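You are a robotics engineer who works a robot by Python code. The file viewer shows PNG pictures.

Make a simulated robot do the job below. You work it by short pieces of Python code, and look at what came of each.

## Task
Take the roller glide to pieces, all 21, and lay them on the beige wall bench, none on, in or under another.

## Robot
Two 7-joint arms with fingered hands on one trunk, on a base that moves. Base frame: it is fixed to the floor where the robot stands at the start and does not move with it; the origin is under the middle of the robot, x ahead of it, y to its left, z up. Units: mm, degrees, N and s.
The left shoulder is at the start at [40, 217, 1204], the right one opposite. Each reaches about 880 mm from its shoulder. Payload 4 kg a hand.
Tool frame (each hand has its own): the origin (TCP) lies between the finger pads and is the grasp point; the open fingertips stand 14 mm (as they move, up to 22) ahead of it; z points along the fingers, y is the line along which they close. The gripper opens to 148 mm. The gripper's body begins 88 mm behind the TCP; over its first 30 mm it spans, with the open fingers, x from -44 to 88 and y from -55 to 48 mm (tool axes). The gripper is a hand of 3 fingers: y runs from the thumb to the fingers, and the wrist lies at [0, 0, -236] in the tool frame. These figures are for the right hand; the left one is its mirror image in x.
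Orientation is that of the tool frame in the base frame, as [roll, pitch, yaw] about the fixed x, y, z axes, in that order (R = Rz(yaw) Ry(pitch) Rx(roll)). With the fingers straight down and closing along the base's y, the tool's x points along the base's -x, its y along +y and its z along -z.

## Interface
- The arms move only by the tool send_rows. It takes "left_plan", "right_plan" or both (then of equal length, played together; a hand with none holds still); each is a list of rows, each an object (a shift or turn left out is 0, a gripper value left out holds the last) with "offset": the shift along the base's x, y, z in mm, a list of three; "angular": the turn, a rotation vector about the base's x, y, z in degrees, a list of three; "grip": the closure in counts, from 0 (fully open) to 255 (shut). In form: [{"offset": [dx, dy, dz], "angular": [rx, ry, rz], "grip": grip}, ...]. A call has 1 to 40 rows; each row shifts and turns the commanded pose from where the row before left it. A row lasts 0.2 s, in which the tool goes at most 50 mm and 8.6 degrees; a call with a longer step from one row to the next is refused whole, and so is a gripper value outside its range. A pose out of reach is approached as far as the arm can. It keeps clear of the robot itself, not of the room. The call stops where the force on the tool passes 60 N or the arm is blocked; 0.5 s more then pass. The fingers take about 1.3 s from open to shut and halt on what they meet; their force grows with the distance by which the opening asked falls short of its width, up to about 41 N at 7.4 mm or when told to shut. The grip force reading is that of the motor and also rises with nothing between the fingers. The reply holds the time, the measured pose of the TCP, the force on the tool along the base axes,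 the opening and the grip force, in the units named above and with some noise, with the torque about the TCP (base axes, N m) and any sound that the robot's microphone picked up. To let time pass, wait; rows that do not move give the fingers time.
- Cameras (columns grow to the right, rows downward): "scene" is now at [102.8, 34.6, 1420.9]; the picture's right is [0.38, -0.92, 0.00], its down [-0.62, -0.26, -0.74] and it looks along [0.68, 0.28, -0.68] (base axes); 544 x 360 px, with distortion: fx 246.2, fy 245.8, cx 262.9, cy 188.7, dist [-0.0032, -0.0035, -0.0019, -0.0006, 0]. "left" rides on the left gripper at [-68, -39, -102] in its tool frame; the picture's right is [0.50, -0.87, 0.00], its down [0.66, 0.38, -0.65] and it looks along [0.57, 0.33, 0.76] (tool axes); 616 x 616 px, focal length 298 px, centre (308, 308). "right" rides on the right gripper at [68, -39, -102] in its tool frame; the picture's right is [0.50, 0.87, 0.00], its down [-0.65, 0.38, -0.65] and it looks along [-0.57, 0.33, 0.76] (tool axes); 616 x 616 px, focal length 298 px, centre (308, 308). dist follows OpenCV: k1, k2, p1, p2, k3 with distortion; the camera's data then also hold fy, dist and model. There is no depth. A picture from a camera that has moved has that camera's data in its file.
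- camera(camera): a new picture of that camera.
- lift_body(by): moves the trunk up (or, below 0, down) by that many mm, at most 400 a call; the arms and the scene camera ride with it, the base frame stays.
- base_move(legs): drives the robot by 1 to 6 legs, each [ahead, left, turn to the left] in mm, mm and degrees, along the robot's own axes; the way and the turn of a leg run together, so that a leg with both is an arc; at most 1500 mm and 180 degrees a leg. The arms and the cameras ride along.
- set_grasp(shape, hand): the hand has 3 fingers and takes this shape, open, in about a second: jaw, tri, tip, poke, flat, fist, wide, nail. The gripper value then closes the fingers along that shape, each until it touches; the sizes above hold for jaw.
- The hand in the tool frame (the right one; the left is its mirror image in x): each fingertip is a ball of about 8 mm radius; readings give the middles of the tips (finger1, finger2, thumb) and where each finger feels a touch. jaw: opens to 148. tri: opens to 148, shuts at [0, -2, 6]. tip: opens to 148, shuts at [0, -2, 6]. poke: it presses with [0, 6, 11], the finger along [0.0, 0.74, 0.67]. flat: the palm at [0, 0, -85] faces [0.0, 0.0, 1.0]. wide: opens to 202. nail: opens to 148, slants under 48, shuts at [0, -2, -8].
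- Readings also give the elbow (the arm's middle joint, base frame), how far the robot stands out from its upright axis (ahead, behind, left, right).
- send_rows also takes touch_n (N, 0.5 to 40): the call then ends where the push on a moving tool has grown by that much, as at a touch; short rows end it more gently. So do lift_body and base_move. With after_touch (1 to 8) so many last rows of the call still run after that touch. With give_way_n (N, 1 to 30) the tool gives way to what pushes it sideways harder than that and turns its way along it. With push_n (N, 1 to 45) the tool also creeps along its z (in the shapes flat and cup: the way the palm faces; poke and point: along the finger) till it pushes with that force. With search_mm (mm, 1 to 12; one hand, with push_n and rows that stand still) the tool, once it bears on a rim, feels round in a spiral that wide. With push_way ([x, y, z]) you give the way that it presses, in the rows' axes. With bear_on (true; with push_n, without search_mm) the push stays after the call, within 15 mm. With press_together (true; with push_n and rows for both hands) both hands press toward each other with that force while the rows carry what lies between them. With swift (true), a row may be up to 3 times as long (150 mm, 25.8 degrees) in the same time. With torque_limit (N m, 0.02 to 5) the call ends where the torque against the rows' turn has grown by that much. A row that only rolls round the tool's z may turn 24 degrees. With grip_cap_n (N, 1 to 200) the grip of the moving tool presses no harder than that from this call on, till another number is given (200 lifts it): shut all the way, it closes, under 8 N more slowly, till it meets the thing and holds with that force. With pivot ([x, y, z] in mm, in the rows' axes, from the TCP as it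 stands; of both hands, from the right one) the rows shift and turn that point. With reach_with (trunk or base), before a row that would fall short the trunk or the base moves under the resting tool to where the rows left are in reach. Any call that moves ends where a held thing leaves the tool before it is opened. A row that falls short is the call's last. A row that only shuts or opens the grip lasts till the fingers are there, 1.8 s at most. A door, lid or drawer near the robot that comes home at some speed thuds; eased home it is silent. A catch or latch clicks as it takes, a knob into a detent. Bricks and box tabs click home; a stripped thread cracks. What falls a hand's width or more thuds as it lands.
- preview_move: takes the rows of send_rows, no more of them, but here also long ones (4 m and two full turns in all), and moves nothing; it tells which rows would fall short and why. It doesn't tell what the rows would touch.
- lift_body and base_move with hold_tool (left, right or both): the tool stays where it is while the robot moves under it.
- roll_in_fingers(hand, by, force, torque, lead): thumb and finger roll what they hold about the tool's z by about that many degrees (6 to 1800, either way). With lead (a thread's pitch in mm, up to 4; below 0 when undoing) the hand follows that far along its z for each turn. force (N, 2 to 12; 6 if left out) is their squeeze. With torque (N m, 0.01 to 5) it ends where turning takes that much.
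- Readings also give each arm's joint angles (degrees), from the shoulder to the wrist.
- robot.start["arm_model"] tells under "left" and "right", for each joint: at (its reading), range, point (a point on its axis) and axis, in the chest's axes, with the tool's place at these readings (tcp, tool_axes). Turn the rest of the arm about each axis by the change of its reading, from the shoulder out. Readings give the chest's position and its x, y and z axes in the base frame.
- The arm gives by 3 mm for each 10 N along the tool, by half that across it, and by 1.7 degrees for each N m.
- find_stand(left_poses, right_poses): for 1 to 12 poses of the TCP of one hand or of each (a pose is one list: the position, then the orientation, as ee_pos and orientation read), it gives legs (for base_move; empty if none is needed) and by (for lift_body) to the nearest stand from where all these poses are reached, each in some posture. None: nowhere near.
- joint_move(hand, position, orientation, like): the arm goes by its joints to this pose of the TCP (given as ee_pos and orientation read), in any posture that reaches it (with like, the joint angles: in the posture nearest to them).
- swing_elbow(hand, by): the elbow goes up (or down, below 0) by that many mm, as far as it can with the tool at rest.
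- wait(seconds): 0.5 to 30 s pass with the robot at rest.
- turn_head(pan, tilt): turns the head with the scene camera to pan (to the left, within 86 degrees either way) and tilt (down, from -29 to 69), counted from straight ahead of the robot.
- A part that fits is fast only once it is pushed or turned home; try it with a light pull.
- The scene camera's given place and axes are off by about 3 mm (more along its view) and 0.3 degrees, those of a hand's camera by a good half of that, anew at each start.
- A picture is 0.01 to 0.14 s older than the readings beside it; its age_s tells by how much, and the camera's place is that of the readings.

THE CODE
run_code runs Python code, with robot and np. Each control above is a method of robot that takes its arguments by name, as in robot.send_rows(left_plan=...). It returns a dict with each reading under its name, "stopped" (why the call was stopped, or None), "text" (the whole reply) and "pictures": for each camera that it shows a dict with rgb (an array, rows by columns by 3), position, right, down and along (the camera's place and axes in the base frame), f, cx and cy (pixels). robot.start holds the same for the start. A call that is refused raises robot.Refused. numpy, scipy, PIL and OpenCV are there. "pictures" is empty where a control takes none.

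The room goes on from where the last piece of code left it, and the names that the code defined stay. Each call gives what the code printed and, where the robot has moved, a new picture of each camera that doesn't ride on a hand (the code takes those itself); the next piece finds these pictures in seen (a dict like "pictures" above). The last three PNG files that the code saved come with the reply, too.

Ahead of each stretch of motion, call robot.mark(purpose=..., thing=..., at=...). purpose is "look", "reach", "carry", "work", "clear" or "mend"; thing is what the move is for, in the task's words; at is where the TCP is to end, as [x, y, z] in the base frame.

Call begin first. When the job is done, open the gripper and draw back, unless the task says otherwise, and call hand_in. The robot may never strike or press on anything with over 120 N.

Request:
begin()

```text
The code runs in /workdir/runs/start0.
clock: 0.0
left_ee_pos: [165.5, 587.7, 1114.0]
left_orientation: [-179.9, 0.0, -180.0]
left_contact_force: [0.4, 0.2, 0.8]
left_moment: [-0.01, 0.02, 0.0]
left_finger_gap: 147.7
left_gripper_force: 0.1
left_shape: jaw
left_fingertips: [[-71.5, 40.5, 5.9], [70.6, 40.2, 5.7], [-0.2, -82.8, 6.5]]
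left_joint angles: [103.2, 24.3, 67.1, 112.1, 27.5, 126.3, 84.8]
left_elbow: [349.1, 393.9, 1288.5]
right_ee_pos: [381.6, 45.5, 1155.9]
right_orientation: [-179.8, -0.1, -180.0]
right_contact_force: [0.1, -1.0, 0.6]
right_moment: [-0.01, -0.01, -0.02]
right_finger_gap: 148.0
right_gripper_force: 0.1
right_shape: jaw
right_fingertips: [[70.7, 41.5, 5.9], [-70.1, 40.4, 5.6], [0.0, -82.3, 5.3]]
right_joint angles: [113.6, 7.3, -82.7, 100.0, -104.7, 117.4, 145.9]
right_elbow: [374.8, -229.9, 1353.4]
trunk travel left (down, up): [-375.0, 131.0]
robot x, y, heading: [0.2, 0.2, 0.2]
stands out: [463.0, 276.0, 644.0, 287.0]
chest position: [4.0, 2.1, 1203.3]
chest axes: [[1.0, 0.0, -0.004], [0.0, 1.0, -0.0019], [0.004, 0.0019, 1.0]]
head pan, tilt: [22.5, 42.2]
at 0 s; pictures: scene
```

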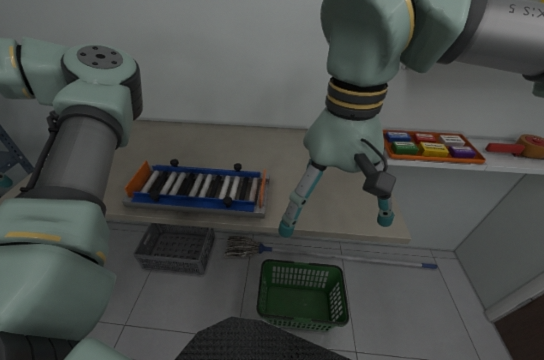

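```python
from PIL import Image
import cv2, json
print(robot.start.keys())
print(robot.start['text'])
print(robot.start['arm_model'])
def save(p,name,scale=1,crop=None):
    im=Image.fromarray(np.asarray(p['rgb']).astype(np.uint8))
    if crop: im=im.crop(crop)
    if scale!=1: im=im.resize((int(im.width*scale),int(im.height*scale)),Image.LANCZOS)
    im.save(name)
P={}
for c in ['scene','left','right']:
    r=robot.camera(camera=c)
    P[c]=r['pictures'][c]
    print({k:v for k,v in P[c].items() if k!='rgb'})
save(P['scene'],'s.png',6,(100,130,320,250))
save(P['left'],'l.png',1.5)
save(P['right'],'r.png',1.5)
```

```text
dict_keys(['stopped', 'text', 'clock', 'left_ee_pos', 'left_orientation', 'left_contact_force', 'left_moment', 'left_finger_gap', 'left_gripper_force', 'left_shape', 'left_fingertips', 'left_joint angles', 'left_elbow', 'right_ee_pos', 'right_orientation', 'right_contact_force', 'right_moment', 'right_finger_gap', 'right_gripper_force', 'right_shape', 'right_fingertips', 'right_joint angles', 'right_elbow', 'trunk travel left (down, up)', 'robot x, y, heading', 'stands out', 'chest position', 'chest axes', 'head pan, tilt', 'pictures', 'arm_model'])
clock: 0.0
left_ee_pos: [165.5, 587.7, 1114.0]
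left_orientation: [-179.9, 0.0, -180.0]
left_contact_force: [0.4, 0.2, 0.8]
left_moment: [-0.01, 0.02, 0.0]
left_finger_gap: 147.7
left_gripper_force: 0.1
left_shape: jaw
left_fingertips: [[-71.5, 40.5, 5.9], [70.6, 40.2, 5.7], [-0.2, -82.8, 6.5]]
left_joint angles: [103.2, 24.3, 67.1, 112.1, 27.5, 126.3, 84.8]
left_elbow: [349.1, 393.9, 1288.5]
right_ee_pos: [381.6, 45.5, 1155.9]
right_orientation: [-179.8, -0.1, -180.0]
right_contact_force: [0.1, -1.0, 0.6]
right_moment: [-0.01, -0.01, -0.02]
right_finger_gap: 148.0
right_gripper_force: 0.1
right_shape: jaw
right_fingertips: [[70.7, 41.5, 5.9], [-70.1, 40.4, 5.6], [0.0, -82.3, 5.3]]
right_joint angles: [113.6, 7.3, -82.7, 100.0, -104.7, 117.4, 145.9]
right_elbow: [374.8, -229.9, 1353.4]
trunk travel left (down, up): [-375.0, 131.0]
robot x, y, heading: [0.2, 0.2, 0.2]
stands out: [463.0, 276.0, 644.0, 287.0]
chest position: [4.0, 2.1, 1203.3]
chest axes: [[1.0, 0.0, -0.004], [0.0, 1.0, -0.0019], [0.004, 0.0019, 1.0]]
head pan, tilt: [22.5, 42.2]
{'left': {'at': [103.22, 24.28, 67.11, 112.12, 27.5, 126.31, 84.79], 'range': [[-66.0, 170.0], [-23.0, 147.0], [-147.0, 147.0], [2.0, 144.0], [-164.0, 164.0], [-164.0, 164.0], [-172.0, 172.0]], 'point': [[35.2, 144.1, 1.2], [35.2, 214.3, 1.4], [132.3, 259.3, 24.7], [345.2, 389.6, 87.8], [297.2, 465.8, 114.0], [153.9, 583.5, 149.9], [154.3, 583.6, 94.9]], 'axis': [[0.0, -1.0, -0.0019], [-0.2325, -0.0018, 0.9726], [-0.8865, -0.4108, -0.2127], [-0.0586, -0.3563, 0.9325], [0.7589, -0.6228, -0.1902], [0.0752, -0.8637, 0.4983], [-0.007, -0.0027, 1.0]], 'slides': [False, False, False, False, False, False, False], 'tcp': [155.5, 584.1, -85.8], 'tool_axes': [[-1.0, 0.0, -0.007], [0.0, 1.0, 0.0027], [0.007, 0.0027, -1.0]]}, 'right': {'at': [113.57, 7.31, -82.71, 99.96, -104.71, 117.42, 145.9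], 'range': [[-66.0, 170.0], [-23.0, 147.0], [-147.0, 147.0], [2.0, 144.0], [-164.0, 164.0], [-164.0, 164.0], [-172.0, 172.0]], 'point': [[35.2, -148.7, 0.7], [35.2, -218.8, 0.6], [134.6, -232.9, 44.4], [368.6, -236.0, 151.7], [387.5, -146.6, 173.1], [369.8, 40.5, 191.5], [370.2, 40.7, 136.5]], 'axis': [[0.0, -1.0, -0.0019], [0.4036, 0.0017, -0.915], [0.9075, -0.128, 0.4], [-0.4151, -0.1276, 0.9008], [-0.0936, 0.9909, 0.0972], [-0.7135, 0.4868, -0.5039], [0.0071, 0.0028, -1.0]], 'slides': [False, False, False, False, False, False, False], 'tcp': [371.5, 41.2, -44.2], 'tool_axes': [[-1.0, 0.0001, -0.0071], [0.0, 1.0, 0.0028], [0.0071, 0.0028, -1.0]]}}
{'position': array([ 102.8,   34.6, 1420.9]), 'right': array([ 3.823e-01, -9.240e-01,  2.000e-04]), 'down': array([-0.6239, -0.2583, -0.7375]), 'along': array([ 0.6816,  0.2818, -0.6753]), 'f': 246.2, 'cx': 262.9, 'cy': 188.7, 'fy': 245.8, 'dist': array([-0.0032, -0.0035, -0.0019, -0.0006,  0.    ]), 'model': 'radial', 'age_s': 0.093}
{'position': array([ 231.1,  548.7, 1215.5]), 'right': array([-5.010e-01, -8.654e-01,  5.000e-04]), 'down': array([-0.6545,  0.3792,  0.6541]), 'along': array([-0.5663,  0.3273, -0.7564]), 'f': 297.8, 'cx': 308.0, 'cy': 308.0, 'age_s': 0.123}
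{'position': array([ 312. ,    7. , 1259.8]), 'right': array([-5.004e-01,  8.659e-01,  7.000e-04]), 'down': array([0.6566, 0.379 , 0.6521]), 'along': array([ 0.5645,  0.3268, -0.7581]), 'f': 297.8, 'cx': 308.0, 'cy': 308.0, 'age_s': 0.123}
at 0 s; pictures: s.png, l.png, r.png
```

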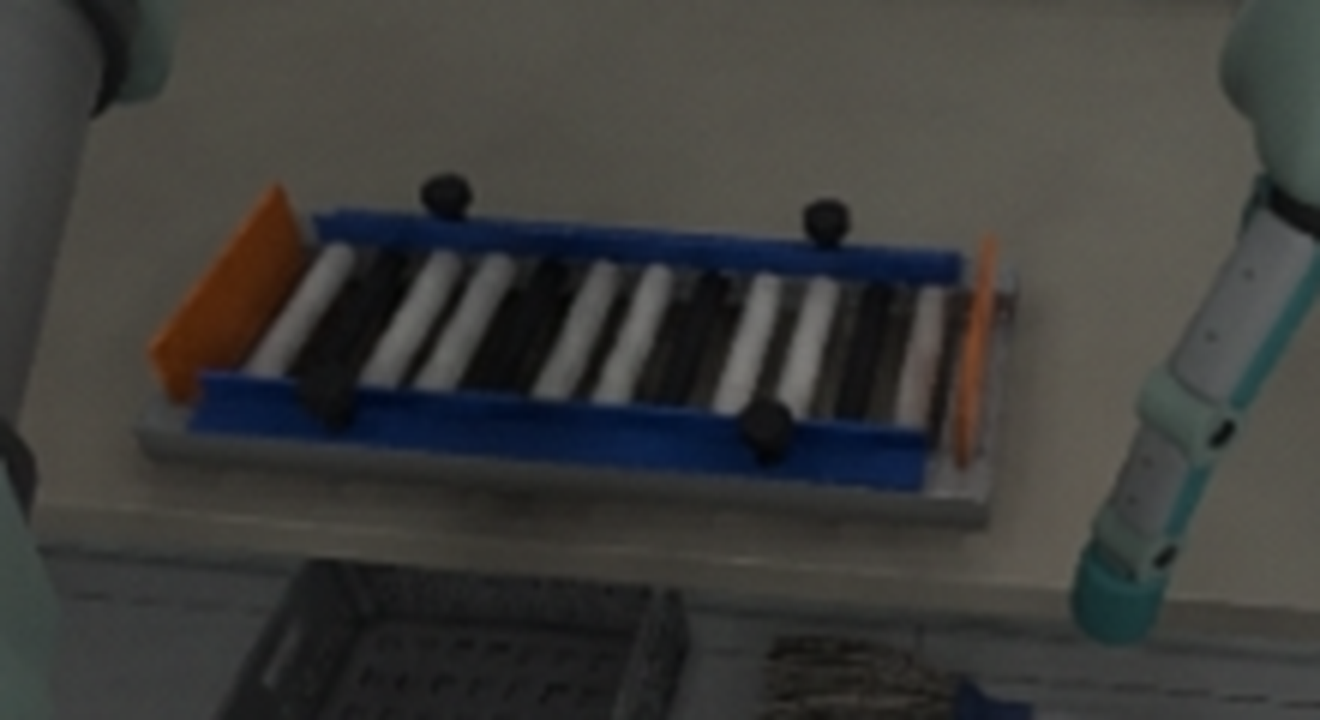

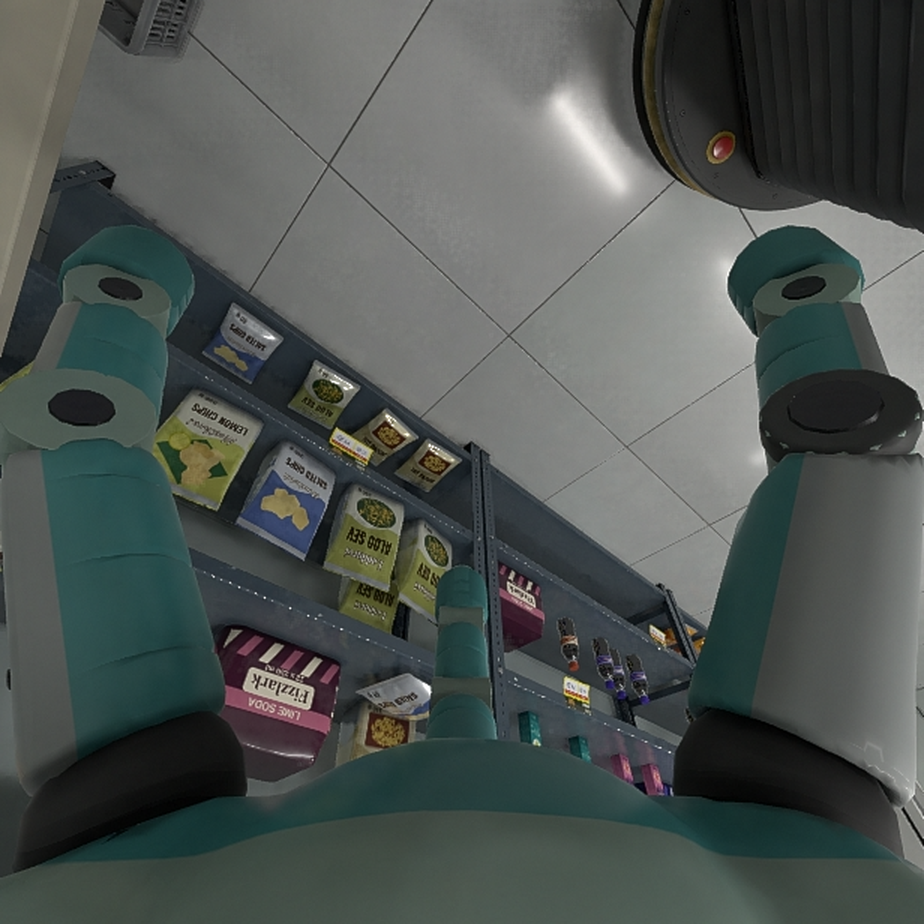

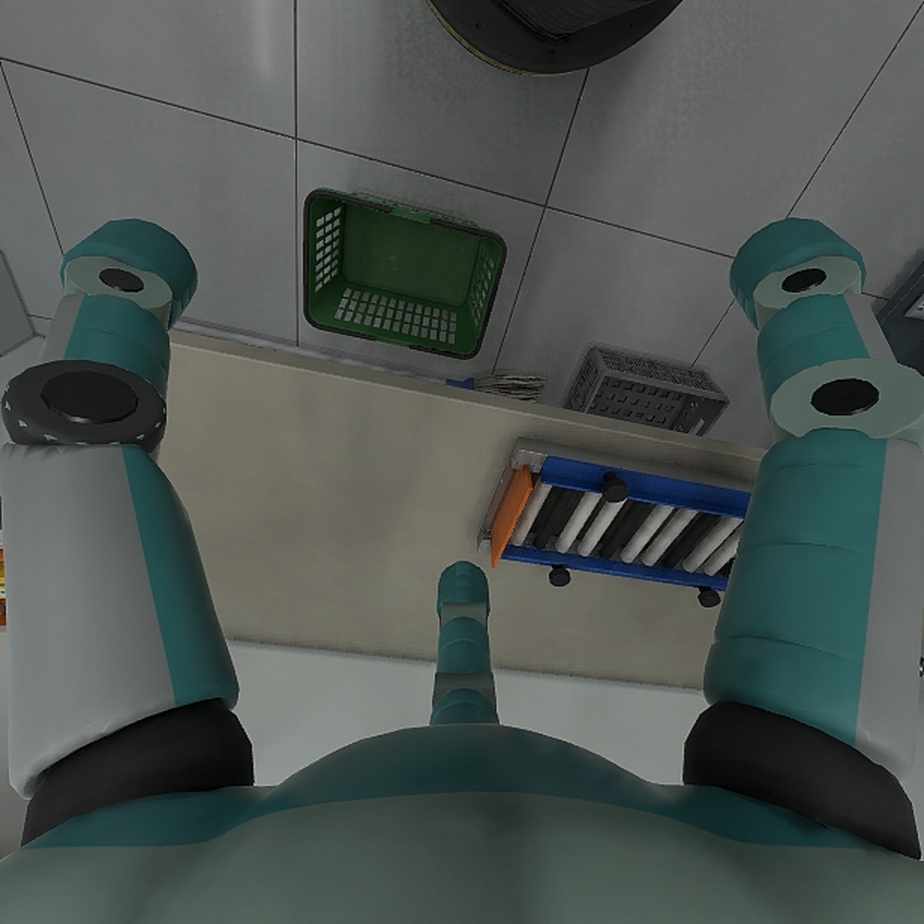

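```python
def gam(p,g=0.7):
    q=dict(p); q['rgb']=(255*(np.asarray(p['rgb'])/255.)**g).astype(np.uint8); return q
save(gam(P['right']),'r.png',6,(300,270,520,420))
save(gam(P['scene']),'s.png',2.5)
```

```text
at 0 s; pictures: r.png, s.png
```

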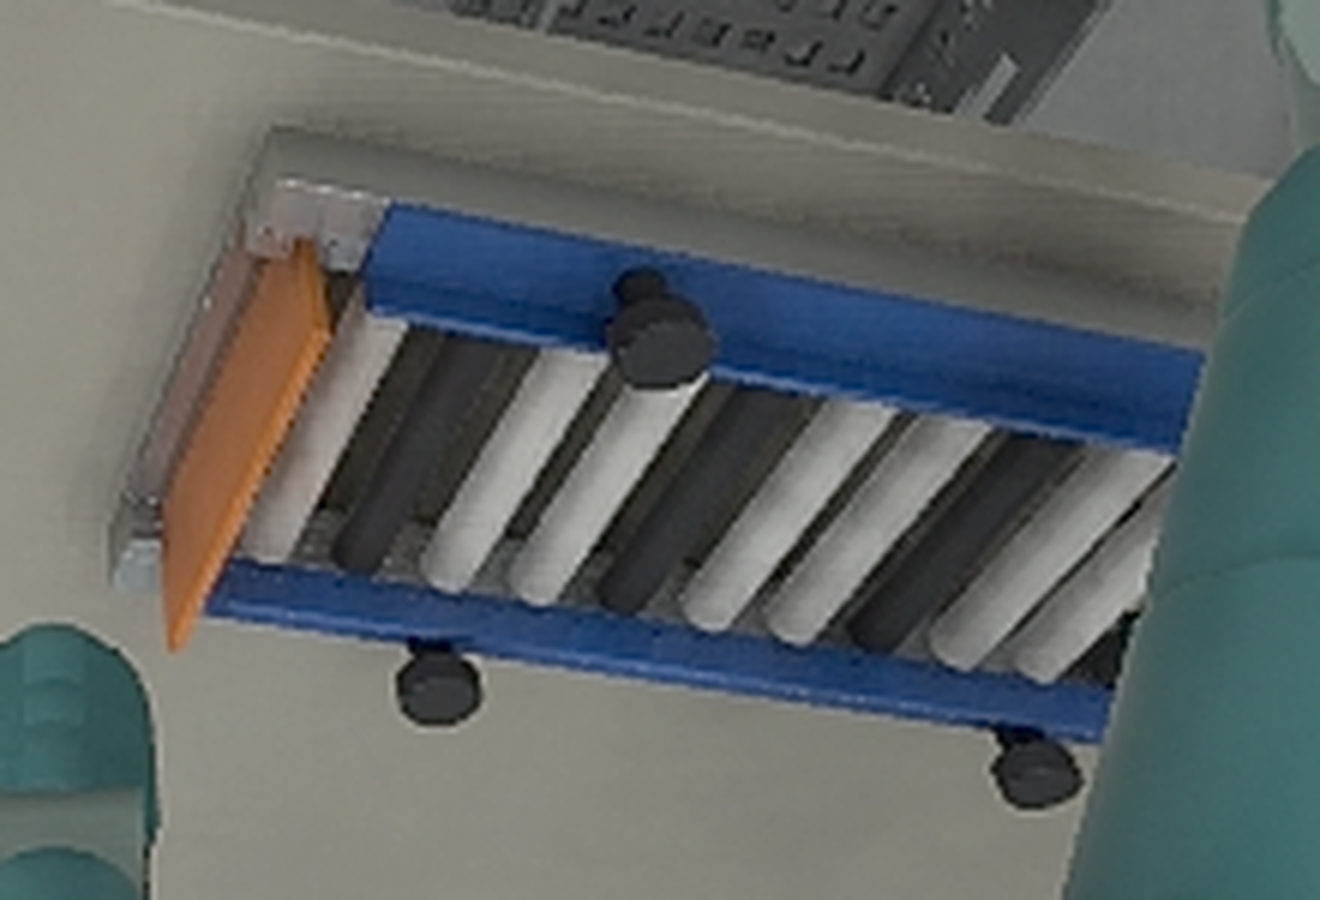

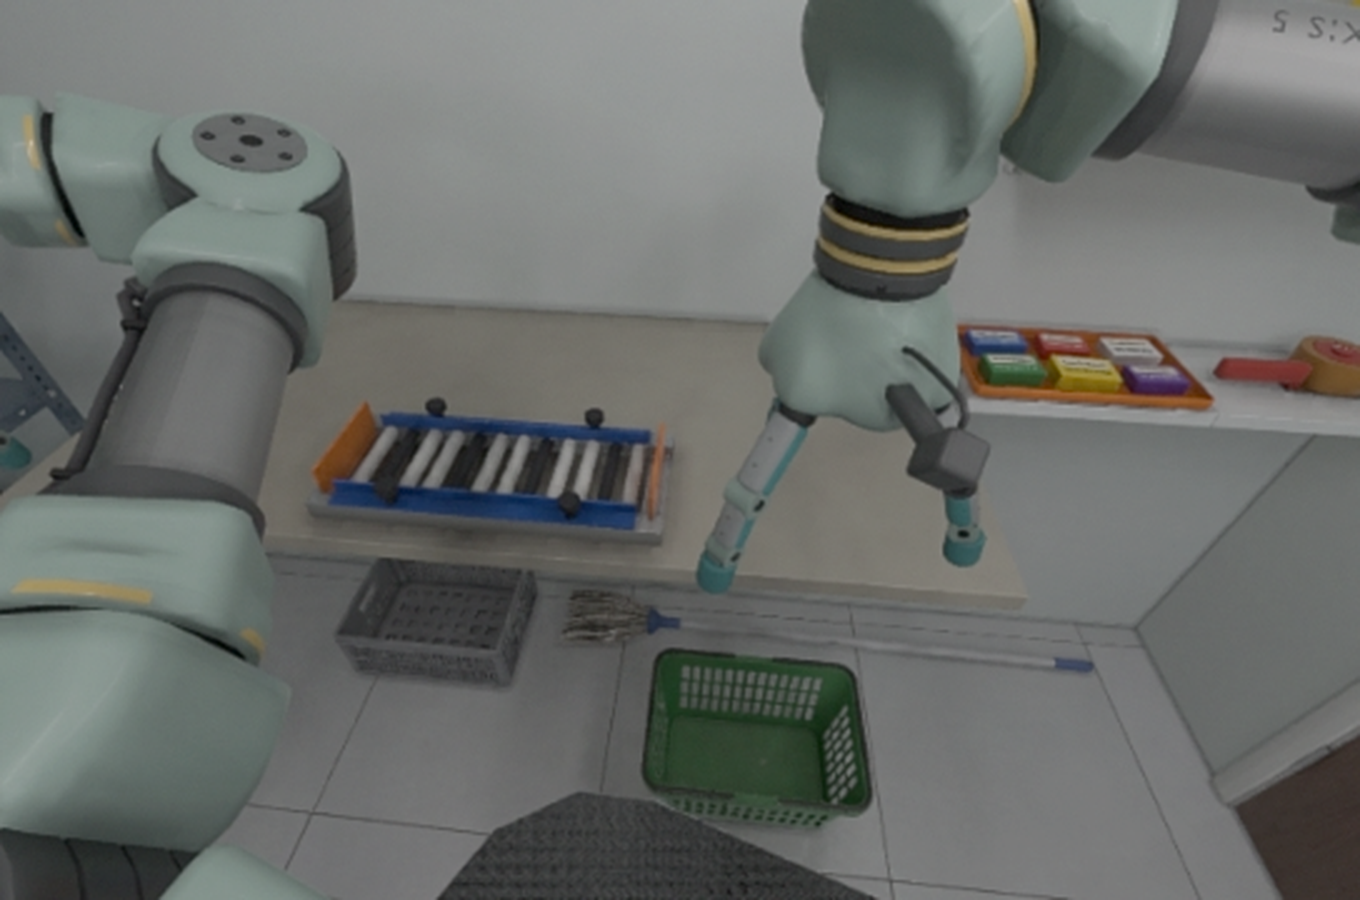

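```python
from scipy.spatial.transform import Rotation as Rot
def ray(p,u,v):
    if 'dist' in p:
        K=np.array([[p['f'],0,p['cx']],[0,p['fy'],p['cy']],[0,0,1]])
        x,y=cv2.undistortPoints(np.array([[[u,v]]],float),K,np.array(p['dist'],float))[0,0]
    else:
        x,y=(u-p['cx'])/p['f'],(v-p['cy'])/p['f']
    d=np.array(p['along'])+x*np.array(p['right'])+y*np.array(p['down'])
    return np.array(p['position'],float),d/np.linalg.norm(d)
def tri(*obs):
    A=np.zeros((3,3));b=np.zeros(3);rs=[]
    for p,u,v in obs:
        o,d=ray(p,u,v);M=np.eye(3)-np.outer(d,d);A+=M;b+=M@o;rs.append((o,M))
    X=np.linalg.solve(A,b)
    return X.round(1),[round(float(np.linalg.norm(M@(X-o))),1) for o,M in rs]
def onz(p,u,v,z):
    o,d=ray(p,u,v);return (o+d*(z-o[2])/d[2]).round(1)
def proj(p,X):
    X=np.atleast_2d(np.array(X,float))-np.array(p['position'])
    c=np.stack([X@np.array(p['right']),X@np.array(p['down']),X@np.array(p['along'])],1)
    if 'dist' in p:
        K=np.array([[p['f'],0,p['cx']],[0,p['fy'],p['cy']],[0,0,1]])
        return cv2.projectPoints(c,np.zeros(3),np.zeros(3),K,np.array(p['dist'],float))[0][:,0]
    return np.stack([p['cx']+p['f']*c[:,0]/c[:,2],p['cy']+p['f']*c[:,1]/c[:,2]],1)
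S,Rr=P['scene'],P['right']
for n,a,b in [('kNR',(227.7,200.7),(410.3,328.3)),('kFR',(237.7,165.8),(373.3,385.8)),('kFL',(174.3,161.7),(473,400)),('cNRt',(264.7,213.3),(346.2,300.3)),('cNRb',(264.2,217.7),(345.8,291.3)),('orange far top',(265.2,169.3),(329.5,378.5)),('orange near top',(260.7,196),(353,325)),('blue near corner',(253.5,211.5),(365.5,304))]:
    print(n,tri((S,*a),(Rr,*b)))
```

```text
kNR (array([519.4, 314.9, 922.8]), [0.8, 0.8])
kFR (array([673.2, 361.1, 924. ]), [2.3, 2.3])
kFL (array([612.1, 570. , 923. ]), [2.6, 2.6])
cNRt (array([541.6, 210.3, 892.1]), [0.2, 0.2])
cNRb (array([538.8, 210.2, 873.9]), [1.6, 1.6])
orange far top (array([682.3, 266.3, 933.4]), [0.4, 0.4])
orange near top (array([552.8, 226. , 938.2]), [5.6, 5.6])
blue near corner (array([531.4, 240.5, 895.7]), [1.4, 1.4])
at 0 s; pictures: none, as the robot has not moved
```

```python
zb=868
for n,(u,v) in dict(fr=(1025,597),fl=(265,538),fm=(690,572),bl=(350,300),bm=(770,323),l1=(2,492),l2=(75,440),r1=(985,495),r2=(965,415)).items():
    print(n,onz(S,u/2.5,v/2.5,zb))
for n,(u,v) in dict(f1=(175,340),f2=(760,455),b1=(228,638),b2=(700,688)).items():
    print(n,onz(Rr,u/1.5,v/1.5,zb))
for n,(u,v) in dict(a=(0,350),b=(85,0)).items():
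    print('L',n,onz(P['left'],u/1.5,v/1.5,zb))
for n,(u,v) in dict(b1=(650,790),b2=(868,810),b3=(660,655)).items():
    print('basket',n,onz(S,u/2.5,v/2.5,220))
def topview(p,z,x0,x1,y0,y1,res=1.0,O=np.zeros(2),ang=0,g=0.7):
    # picture up = +x', right = -y'
    xs=np.arange(x1,x0,-res);ys=np.arange(y1,y0,-res)
    Y,X=np.meshgrid(ys,xs)
    c,s=np.cos(np.radians(ang)),np.sin(np.radians(ang))
    W=np.stack([O[0]+c*X-s*Y,O[1]+s*X+c*Y,np.full_like(X,z,dtype=float)],-1).reshape(-1,3)
    uv=proj(p,W).reshape(X.shape+(2,)).astype(np.float32)
    front=((W-np.array(p['position']))@np.array(p['along'])>1).reshape(X.shape)
    uv[~front]=-10
    im=cv2.remap(np.asarray(gam(p,g)['rgb']),uv[...,0],uv[...,1],cv2.INTER_CUBIC)
    return im
a=topview(S,zb,300,1300,-700,1100,1.5,ang=16.3);b=topview(Rr,zb,300,1300,-700,1100,1.5,ang=16.3)
Image.fromarray(np.vstack([a,b])).save('t.png')
```

```text
fr [ 626.4 -183.   868. ]
fl [373.4 651.6 868. ]
fm [519.7 166.9 868. ]
bl [885.3 993.5 868. ]
bm [1106.9  229.3  868. ]
l1 [ 299.7 1029.7  868. ]
l2 [ 405.8 1049.7  868. ]
r1 [ 779.9 -139.3  868. ]
r2 [ 949.8 -108.5  868. ]
f1 [ 607.6 -132.3  868. ]
f2 [424.5 465.5 868. ]
b1 [1159.9   24.6  868. ]
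b2 [889.1 904.4 868. ]
L a [274.9 974.1 868. ]
L b [360.4 710.  868. ]
basket b1 [502.8 214.1 220. ]
basket b2 [ 621.1 -164.1  220. ]
basket b3 [769.  303.3 220. ]
at 0 s; pictures: t.png
```

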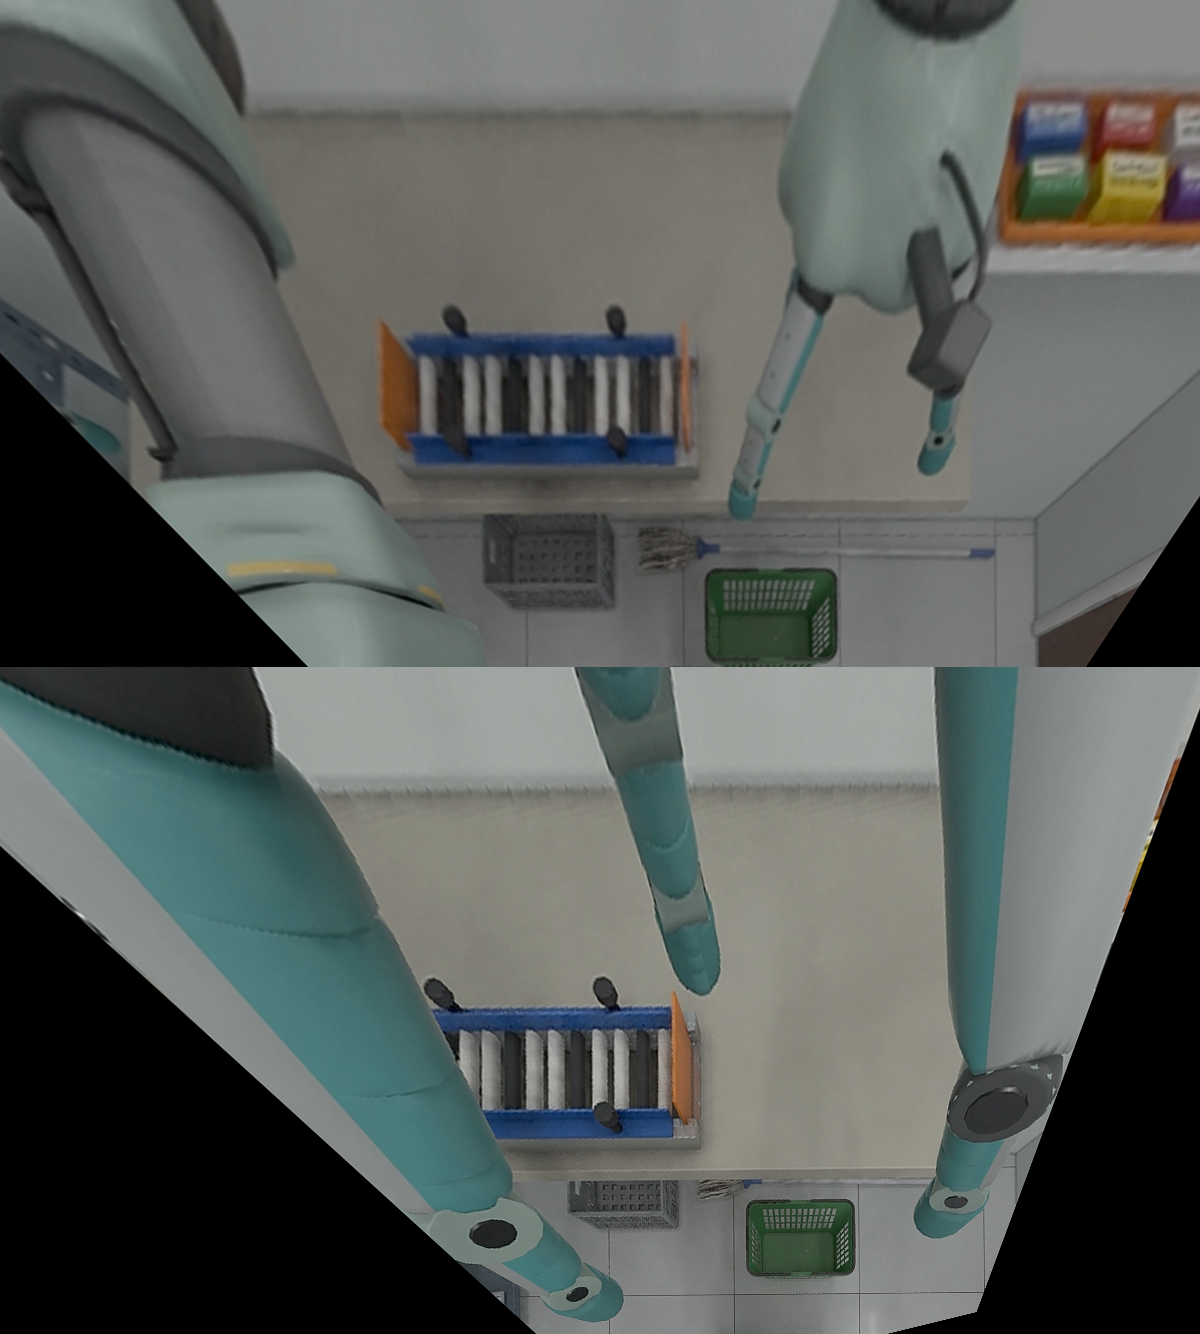

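```python
A0=16.3
def rotz(a): return Rot.from_euler('z',a,degrees=True).as_matrix()
def toB(X): return (rotz(-A0)@np.array(X,float)).round(1)
def toW(X): return rotz(A0)@np.array(X,float)
L=P['left']
print('shelf foot',toB(onz(L,475/1.5,445/1.5,0)),toB(onz(L,110/1.5,180/1.5,0)),toB(onz(L,660/1.5,590/1.5,0)))
print('crate',toB(tri((S,505/2.5,656/2.5),(Rr,593/1.5,348/1.5))[0]),toB(onz(S,340/2.5,637/2.5,150)),toB(onz(S,505/2.5,686/2.5,0)),toB(onz(Rr,597/1.5,343/1.5,0)))
print('basket',toB(tri((S,648/2.5,785/2.5),(Rr,503/1.5,238/1.5))[0]),toB(tri((S,868/2.5,806/2.5),(Rr,308/1.5,192/1.5))[0]))
print('base edge',onz(Rr,550/1.5,73/1.5,100),onz(Rr,550/1.5,73/1.5,200),onz(L,635/1.5,80/1.5,100))
print('knobs',toB([519.4,314.9,922.8]),toB([673.2,361.1,924]),toB([612.1,570,923]))
print(tri((S,690/2.5,572/2.5),(Rr,500/1.5,403/1.5)))
```

```text
shelf foot [-328.8 1134.2    0. ] [ 841.4 1159.2    0. ] [-1594.6  1154.6     0. ]
crate [695.2 341.6 339.5] [829.7 836.5 150. ] [826.9 461.    0. ] [795.8 461.5   0. ]
basket [519.1  60.4 298.5] [ 528.6 -317.2  294.1]
base edge [219.4 153.4 100. ] [227.4 140.8 200. ] [ 61.  267.1 100. ]
knobs [586.9 156.5 922.8] [747.5 157.6 924. ] [747.5 375.3 923. ]
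(array([503.8, 161.6, 888.5]), [0.5, 0.5])
at 0 s; pictures: none, as the robot has not moved
```

```python
T=toW([215,266,0]); leg=rotz(-A0/2)@T/0.9966
print(T,leg)
robot.mark(purpose='reach',thing='roller glide',at=list(T+rotz(A0)@np.array([381,45,1156])))
r=robot.base_move(legs=[[float(leg[0]),float(leg[1]),A0]])
print(r['text'])
r=robot.turn_head(pan=0,tilt=50)
print(r['head pan, tilt'])
for c in ['scene','left','right']:
    P[c]=robot.camera(camera=c)['pictures'][c]
save(gam(P['scene']),'s.png',2.5)
save(gam(P['right']),'r.png',2)
```

```text
[131.7007932  315.65155008   0.        ] [175.7164787  294.79529386   0.        ]
clock: 2.7
left_ee_pos: [131.8, 917.4, 1112.9]
left_orientation: [-179.9, -0.3, -163.8]
left_contact_force: [0.4, -0.2, -0.2]
left_moment: [-0.03, 0.0, 0.02]
left_finger_gap: 147.7
left_gripper_force: 0.0
left_shape: jaw
left_fingertips: [[-71.5, 40.5, 5.9], [70.6, 40.2, 5.7], [-0.2, -82.8, 6.5]]
left_joint angles: [103.1, 24.4, 67.2, 111.9, 27.5, 126.4, 84.9]
left_elbow: [363.3, 778.8, 1293.3]
right_ee_pos: [490.1, 456.1, 1154.7]
right_orientation: [-179.9, 0.0, -163.8]
right_contact_force: [0.5, 0.6, 1.0]
right_moment: [-0.02, 0.04, -0.01]
right_finger_gap: 148.0
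right_gripper_force: 0.0
right_shape: jaw
right_fingertips: [[70.7, 41.5, 5.9], [-70.1, 40.4, 5.6], [0.0, -82.3, 5.3]]
right_joint angles: [113.6, 7.2, -82.8, 99.8, -104.7, 117.5, 145.8]
right_elbow: [563.5, 184.1, 1353.0]
trunk travel left (down, up): [-375.0, 131.0]
robot x, y, heading: [134.9, 304.4, 16.1]
stands out: [464.0, 276.0, 647.0, 286.0]
chest position: [141.1, 309.5, 1204.0]
chest axes: [[0.9605, 0.2782, -0.0046], [-0.2782, 0.9605, -0.0032], [0.0035, 0.0043, 1.0]]
head pan, tilt: [22.5, 42.2]
[-0.1, 50.1]
at 4 s; pictures: scene, s.png, r.png
```

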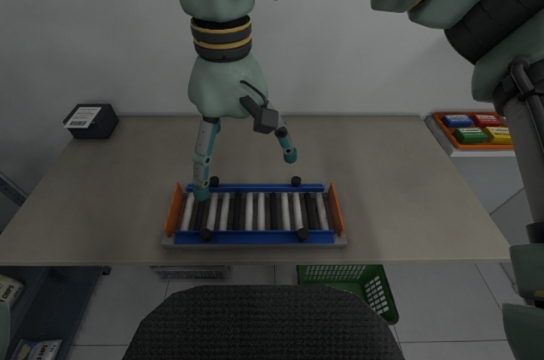

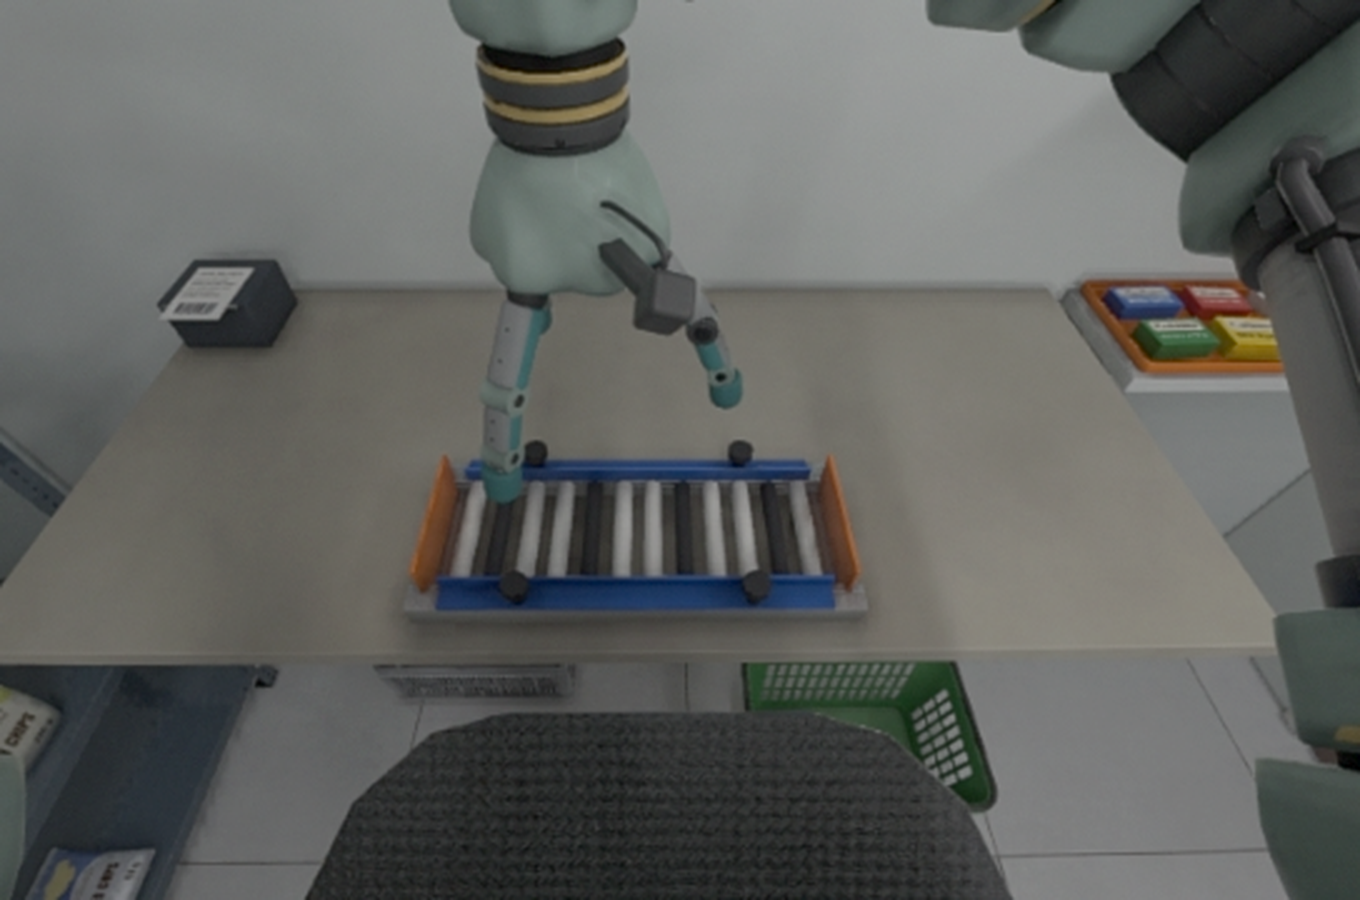

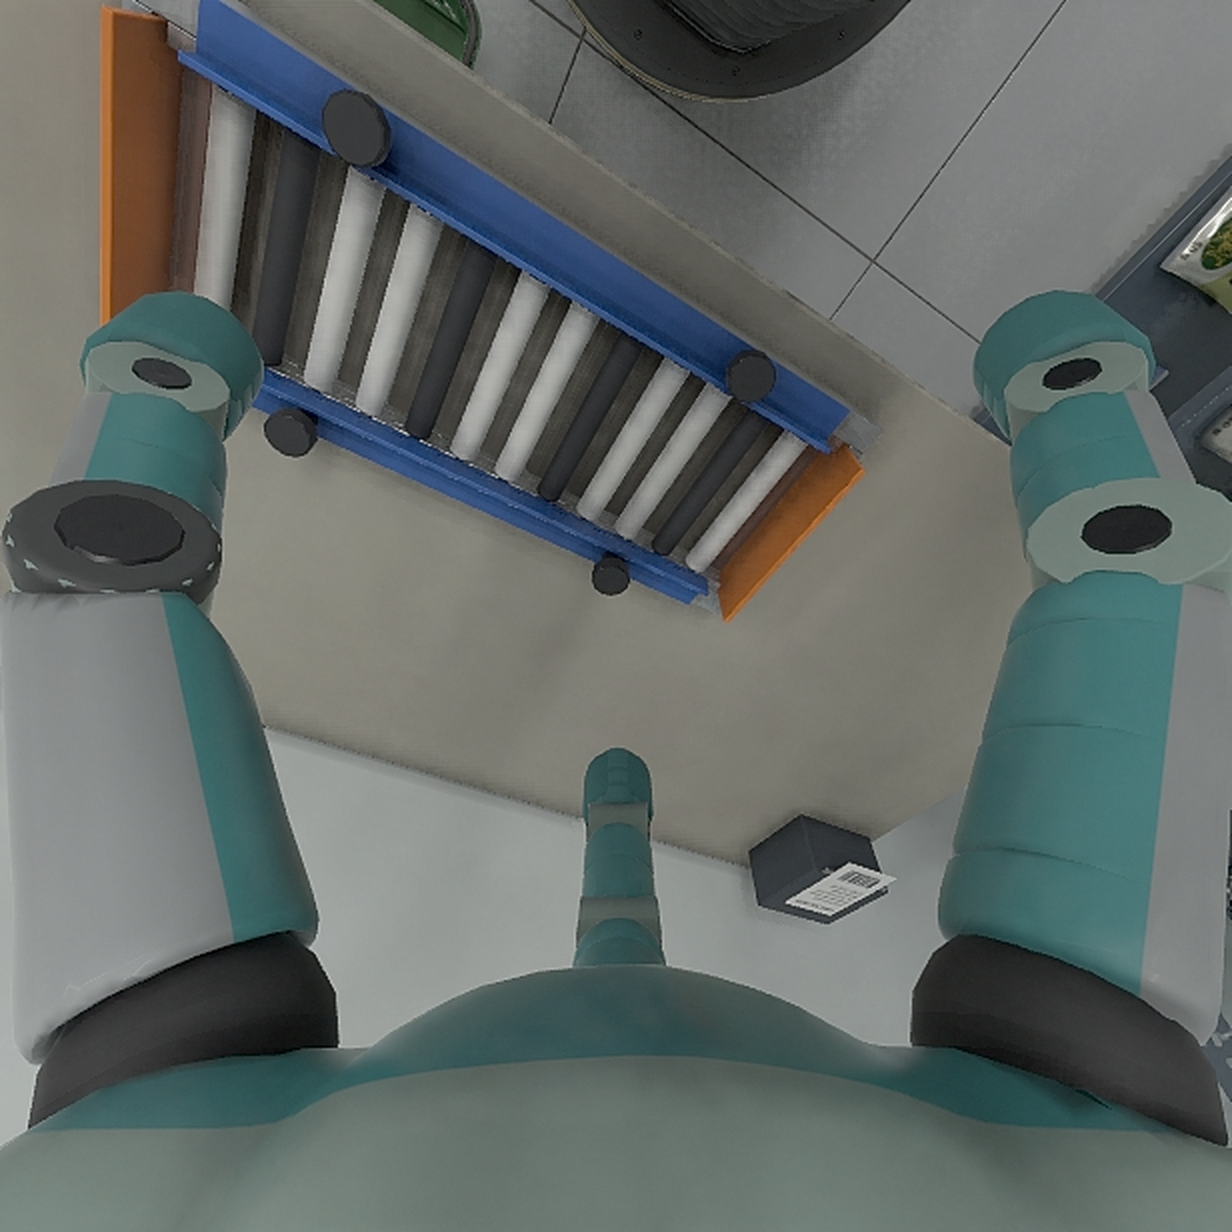

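```python
S0,R0=S,Rr
S1,R1=P['scene'],P['right']
# average several frames to lower the grain
def avg(c,n=6):
    ps=[robot.camera(camera=c)['pictures'][c] for i in range(n)]
    q=dict(ps[-1]); q['rgb']=np.mean([np.asarray(p['rgb'],float) for p in ps],0).round().astype(np.uint8)
    for k in ['position','right','down','along']: q[k]=np.mean([p[k] for p in ps],0)
    return q
S1=avg('scene');R1=avg('right')
save(gam(S1),'s.png',7,(155,170,355,260))
save(gam(R1),'r1.png',6,(40,0,260,240))
save(gam(R1),'r2.png',6,(240,140,460,320))
```

```text
at 4 s; pictures: s.png, r1.png, r2.png
```

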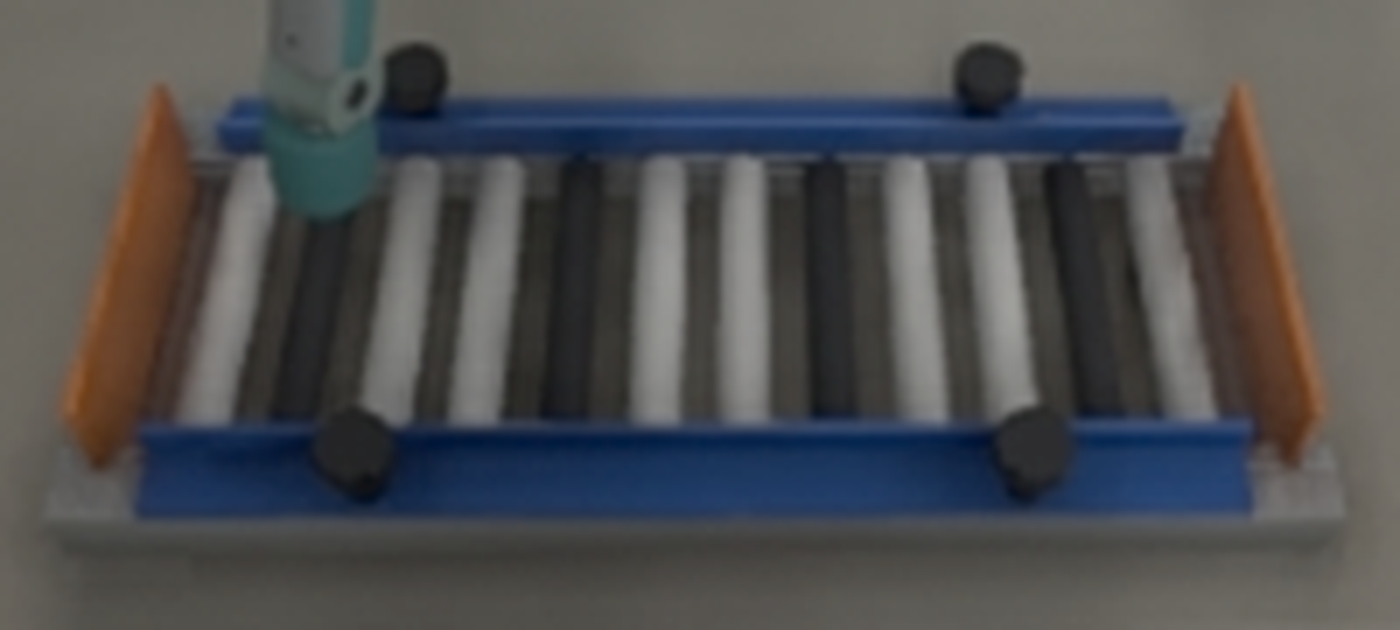

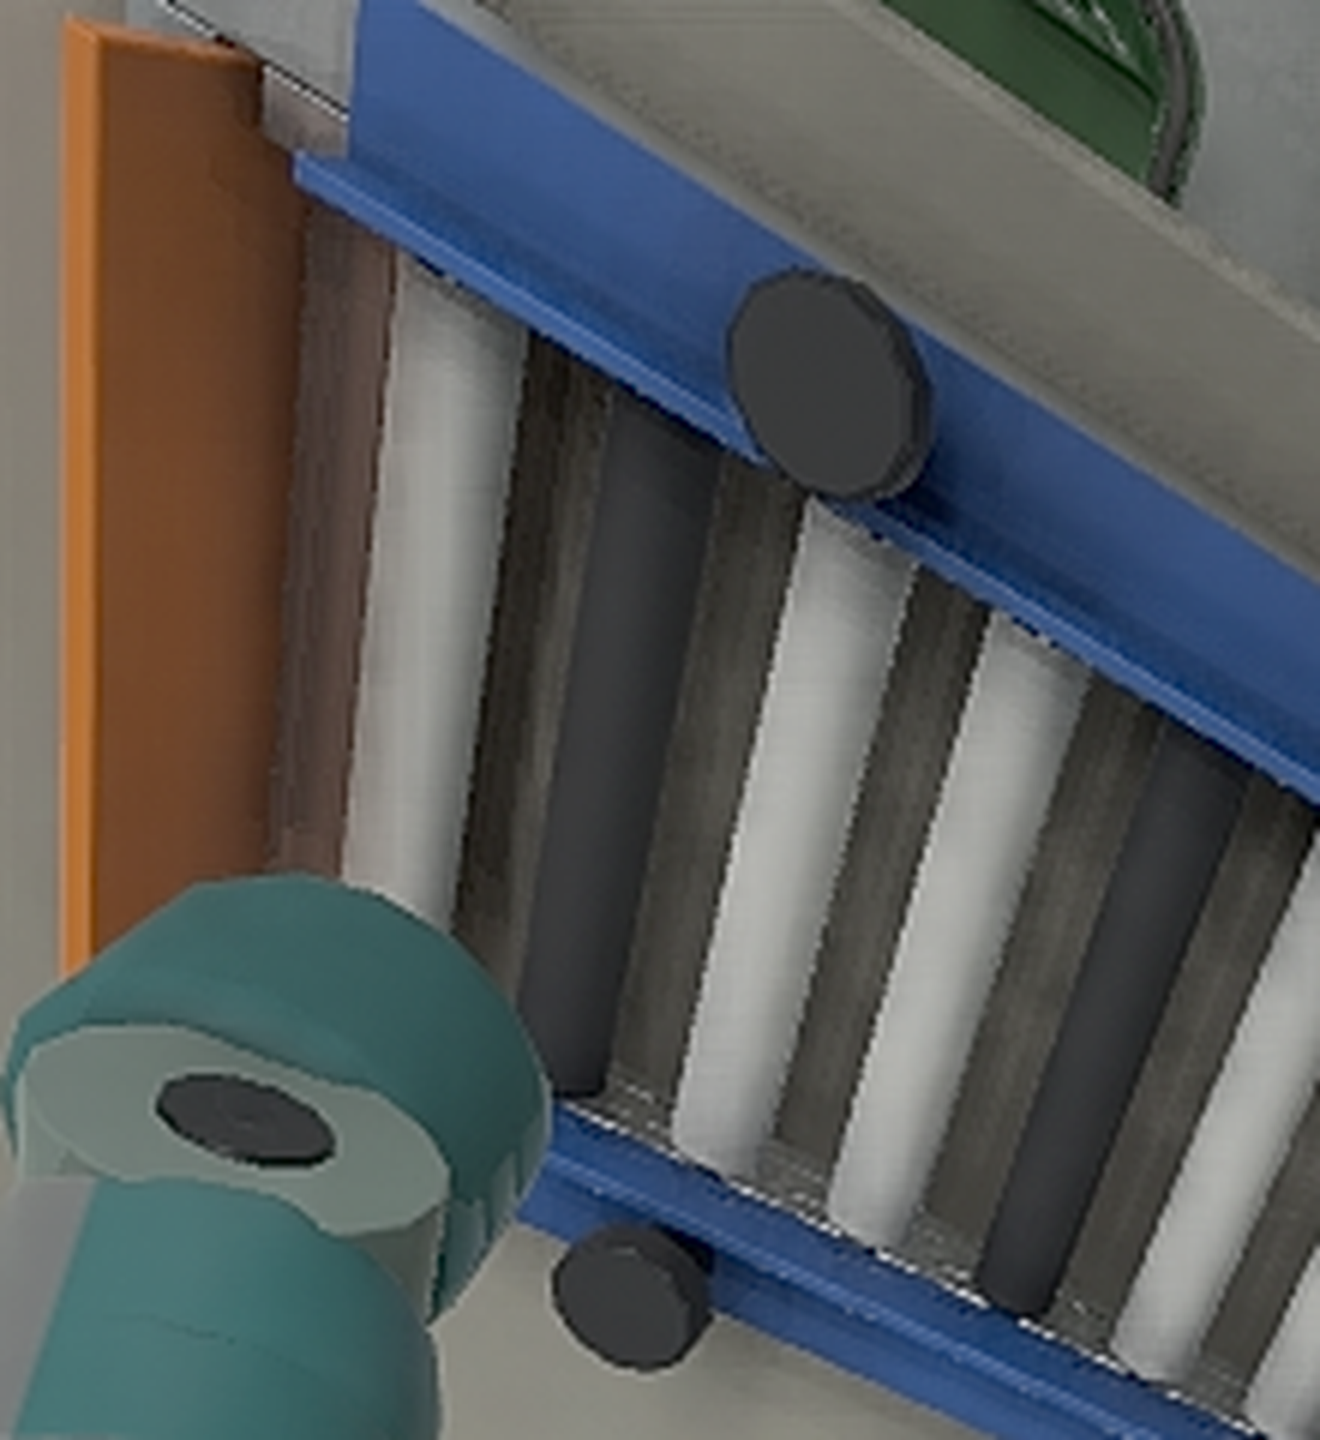

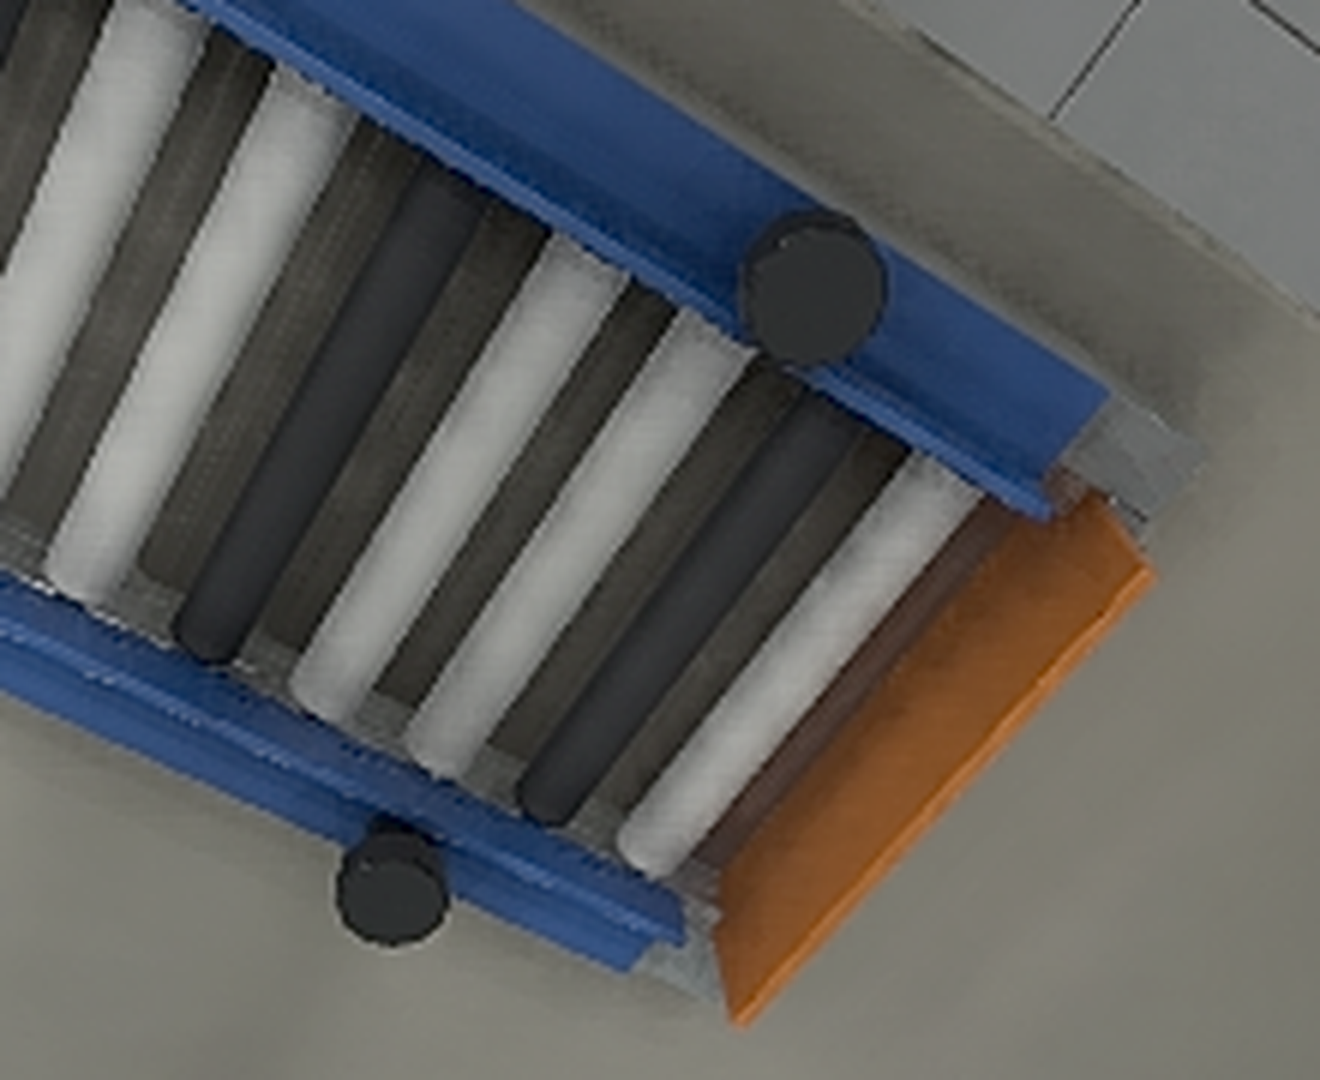

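```python
def cs(U,V): return (S1,155+U/7,170+V/7)
def c1(U,V): return (R1,40+U/6,V/6)
def c2(U,V): return (R1,240+U/6,140+V/6)
def c0(U,V): return (R0,300+U/6,270+V/6)
def cs0(U,V): return (S0,100+U/6,130+V/6)
pts={
'kNR':[cs(1035,442),c1(820,388),c0(662,352),cs0(766,422)],
'kFR':[cs(988,70),c1(622,1310),c0(440,700),cs0(826,213)],
'kNL':[cs(352,442),c2(812,298),cs0(328,384)],
'kFL':[cs(415,70),c2(392,897),c0(1040,783),cs0(446,188)],
'plR near top':[cs(1318,415),c1(80,28),c0(322,330)],
'plR far top':[cs(1241,86),c0(176,648),cs0(990,236)],
'plL near top':[cs(70,412),c2(1148,568),cs0(155,350)],
'plL far top':[cs(160,88),c2(738,1020),cs0(279,185)],
'railN L outer':[cs(137,517),c2(1110,398),cs0(188,428)],
'railN R outer':[cs(1253,513),c0(393,205),cs0(920,489)],
'railN R top':[cs(1248,425),c1(296,168),c0(370,308)],
'railN L top':[cs(140,428),c2(1048,515),cs0(203,375)],
'railF L top':[cs(220,125),c2(683,942),cs0(315,217)],
'railF L outer':[cs(233,100),c2(627,972)],
'frame NL top':[cs(48,520),c2(1200,455),cs0(138,430)],
'frame NR top':[cs(1343,514),c0(277,182),cs0(988,500)],
'frame NR bot':[cs(1325,548),c0(275,128),cs0(985,526)],
}
for n,o in pts.items():
    X,e=tri(*o);print(n,toB(X),e)
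a=topview(R1,895,540,820,20,540,0.4,ang=A0)
Image.fromarray(a).save('t.png')
a=topview(S1,868,480,1200,-500,1000,1.2,ang=A0)
Image.fromarray(a).save('t2.png')
```

```text
kNR [596.5 161.8 914.6] [2.7, 1.0, 2.5, 2.3]
kFR [760.6 163.  915.6] [1.0, 0.1, 2.4, 3.0]
kNL [595.9 382.1 918.6] [2.1, 2.8, 3.5]
kFL [756.6 383.  917.9] [1.7, 2.0, 3.4, 3.6]
plR near top [606.1  68.6 917.9] [1.5, 1.6, 1.1]
plR far top [749.1  68.6 918.1] [0.8, 1.8, 2.1]
plL near top [602.6 471.9 926.6] [1.9, 2.2, 3.1]
plL far top [743.2 474.3 924.7] [1.2, 2.1, 2.8]
railN L outer [584.9 458.2 890.6] [0.4, 2.7, 2.4]
railN R outer [588.7  86.1 882.9] [1.0, 2.5, 2.2]
railN R top [611.3  86.5 900.4] [2.3, 1.7, 1.8]
railN L top [608.7 457.5 905.7] [1.5, 2.6, 3.0]
railF L top [740.1 456.9 906.5] [0.8, 2.8, 2.5]
railF L outer [757.8 456.1 901.3] [0.3, 0.3]
frame NL top [586.  488.4 884.9] [1.4, 2.3, 3.0]
frame NR top [591.3  53.6 877.3] [1.0, 2.0, 2.4]
frame NR bot [589.1  54.7 857.4] [1.1, 2.6, 3.2]
at 4 s; pictures: t.png, t2.png
```

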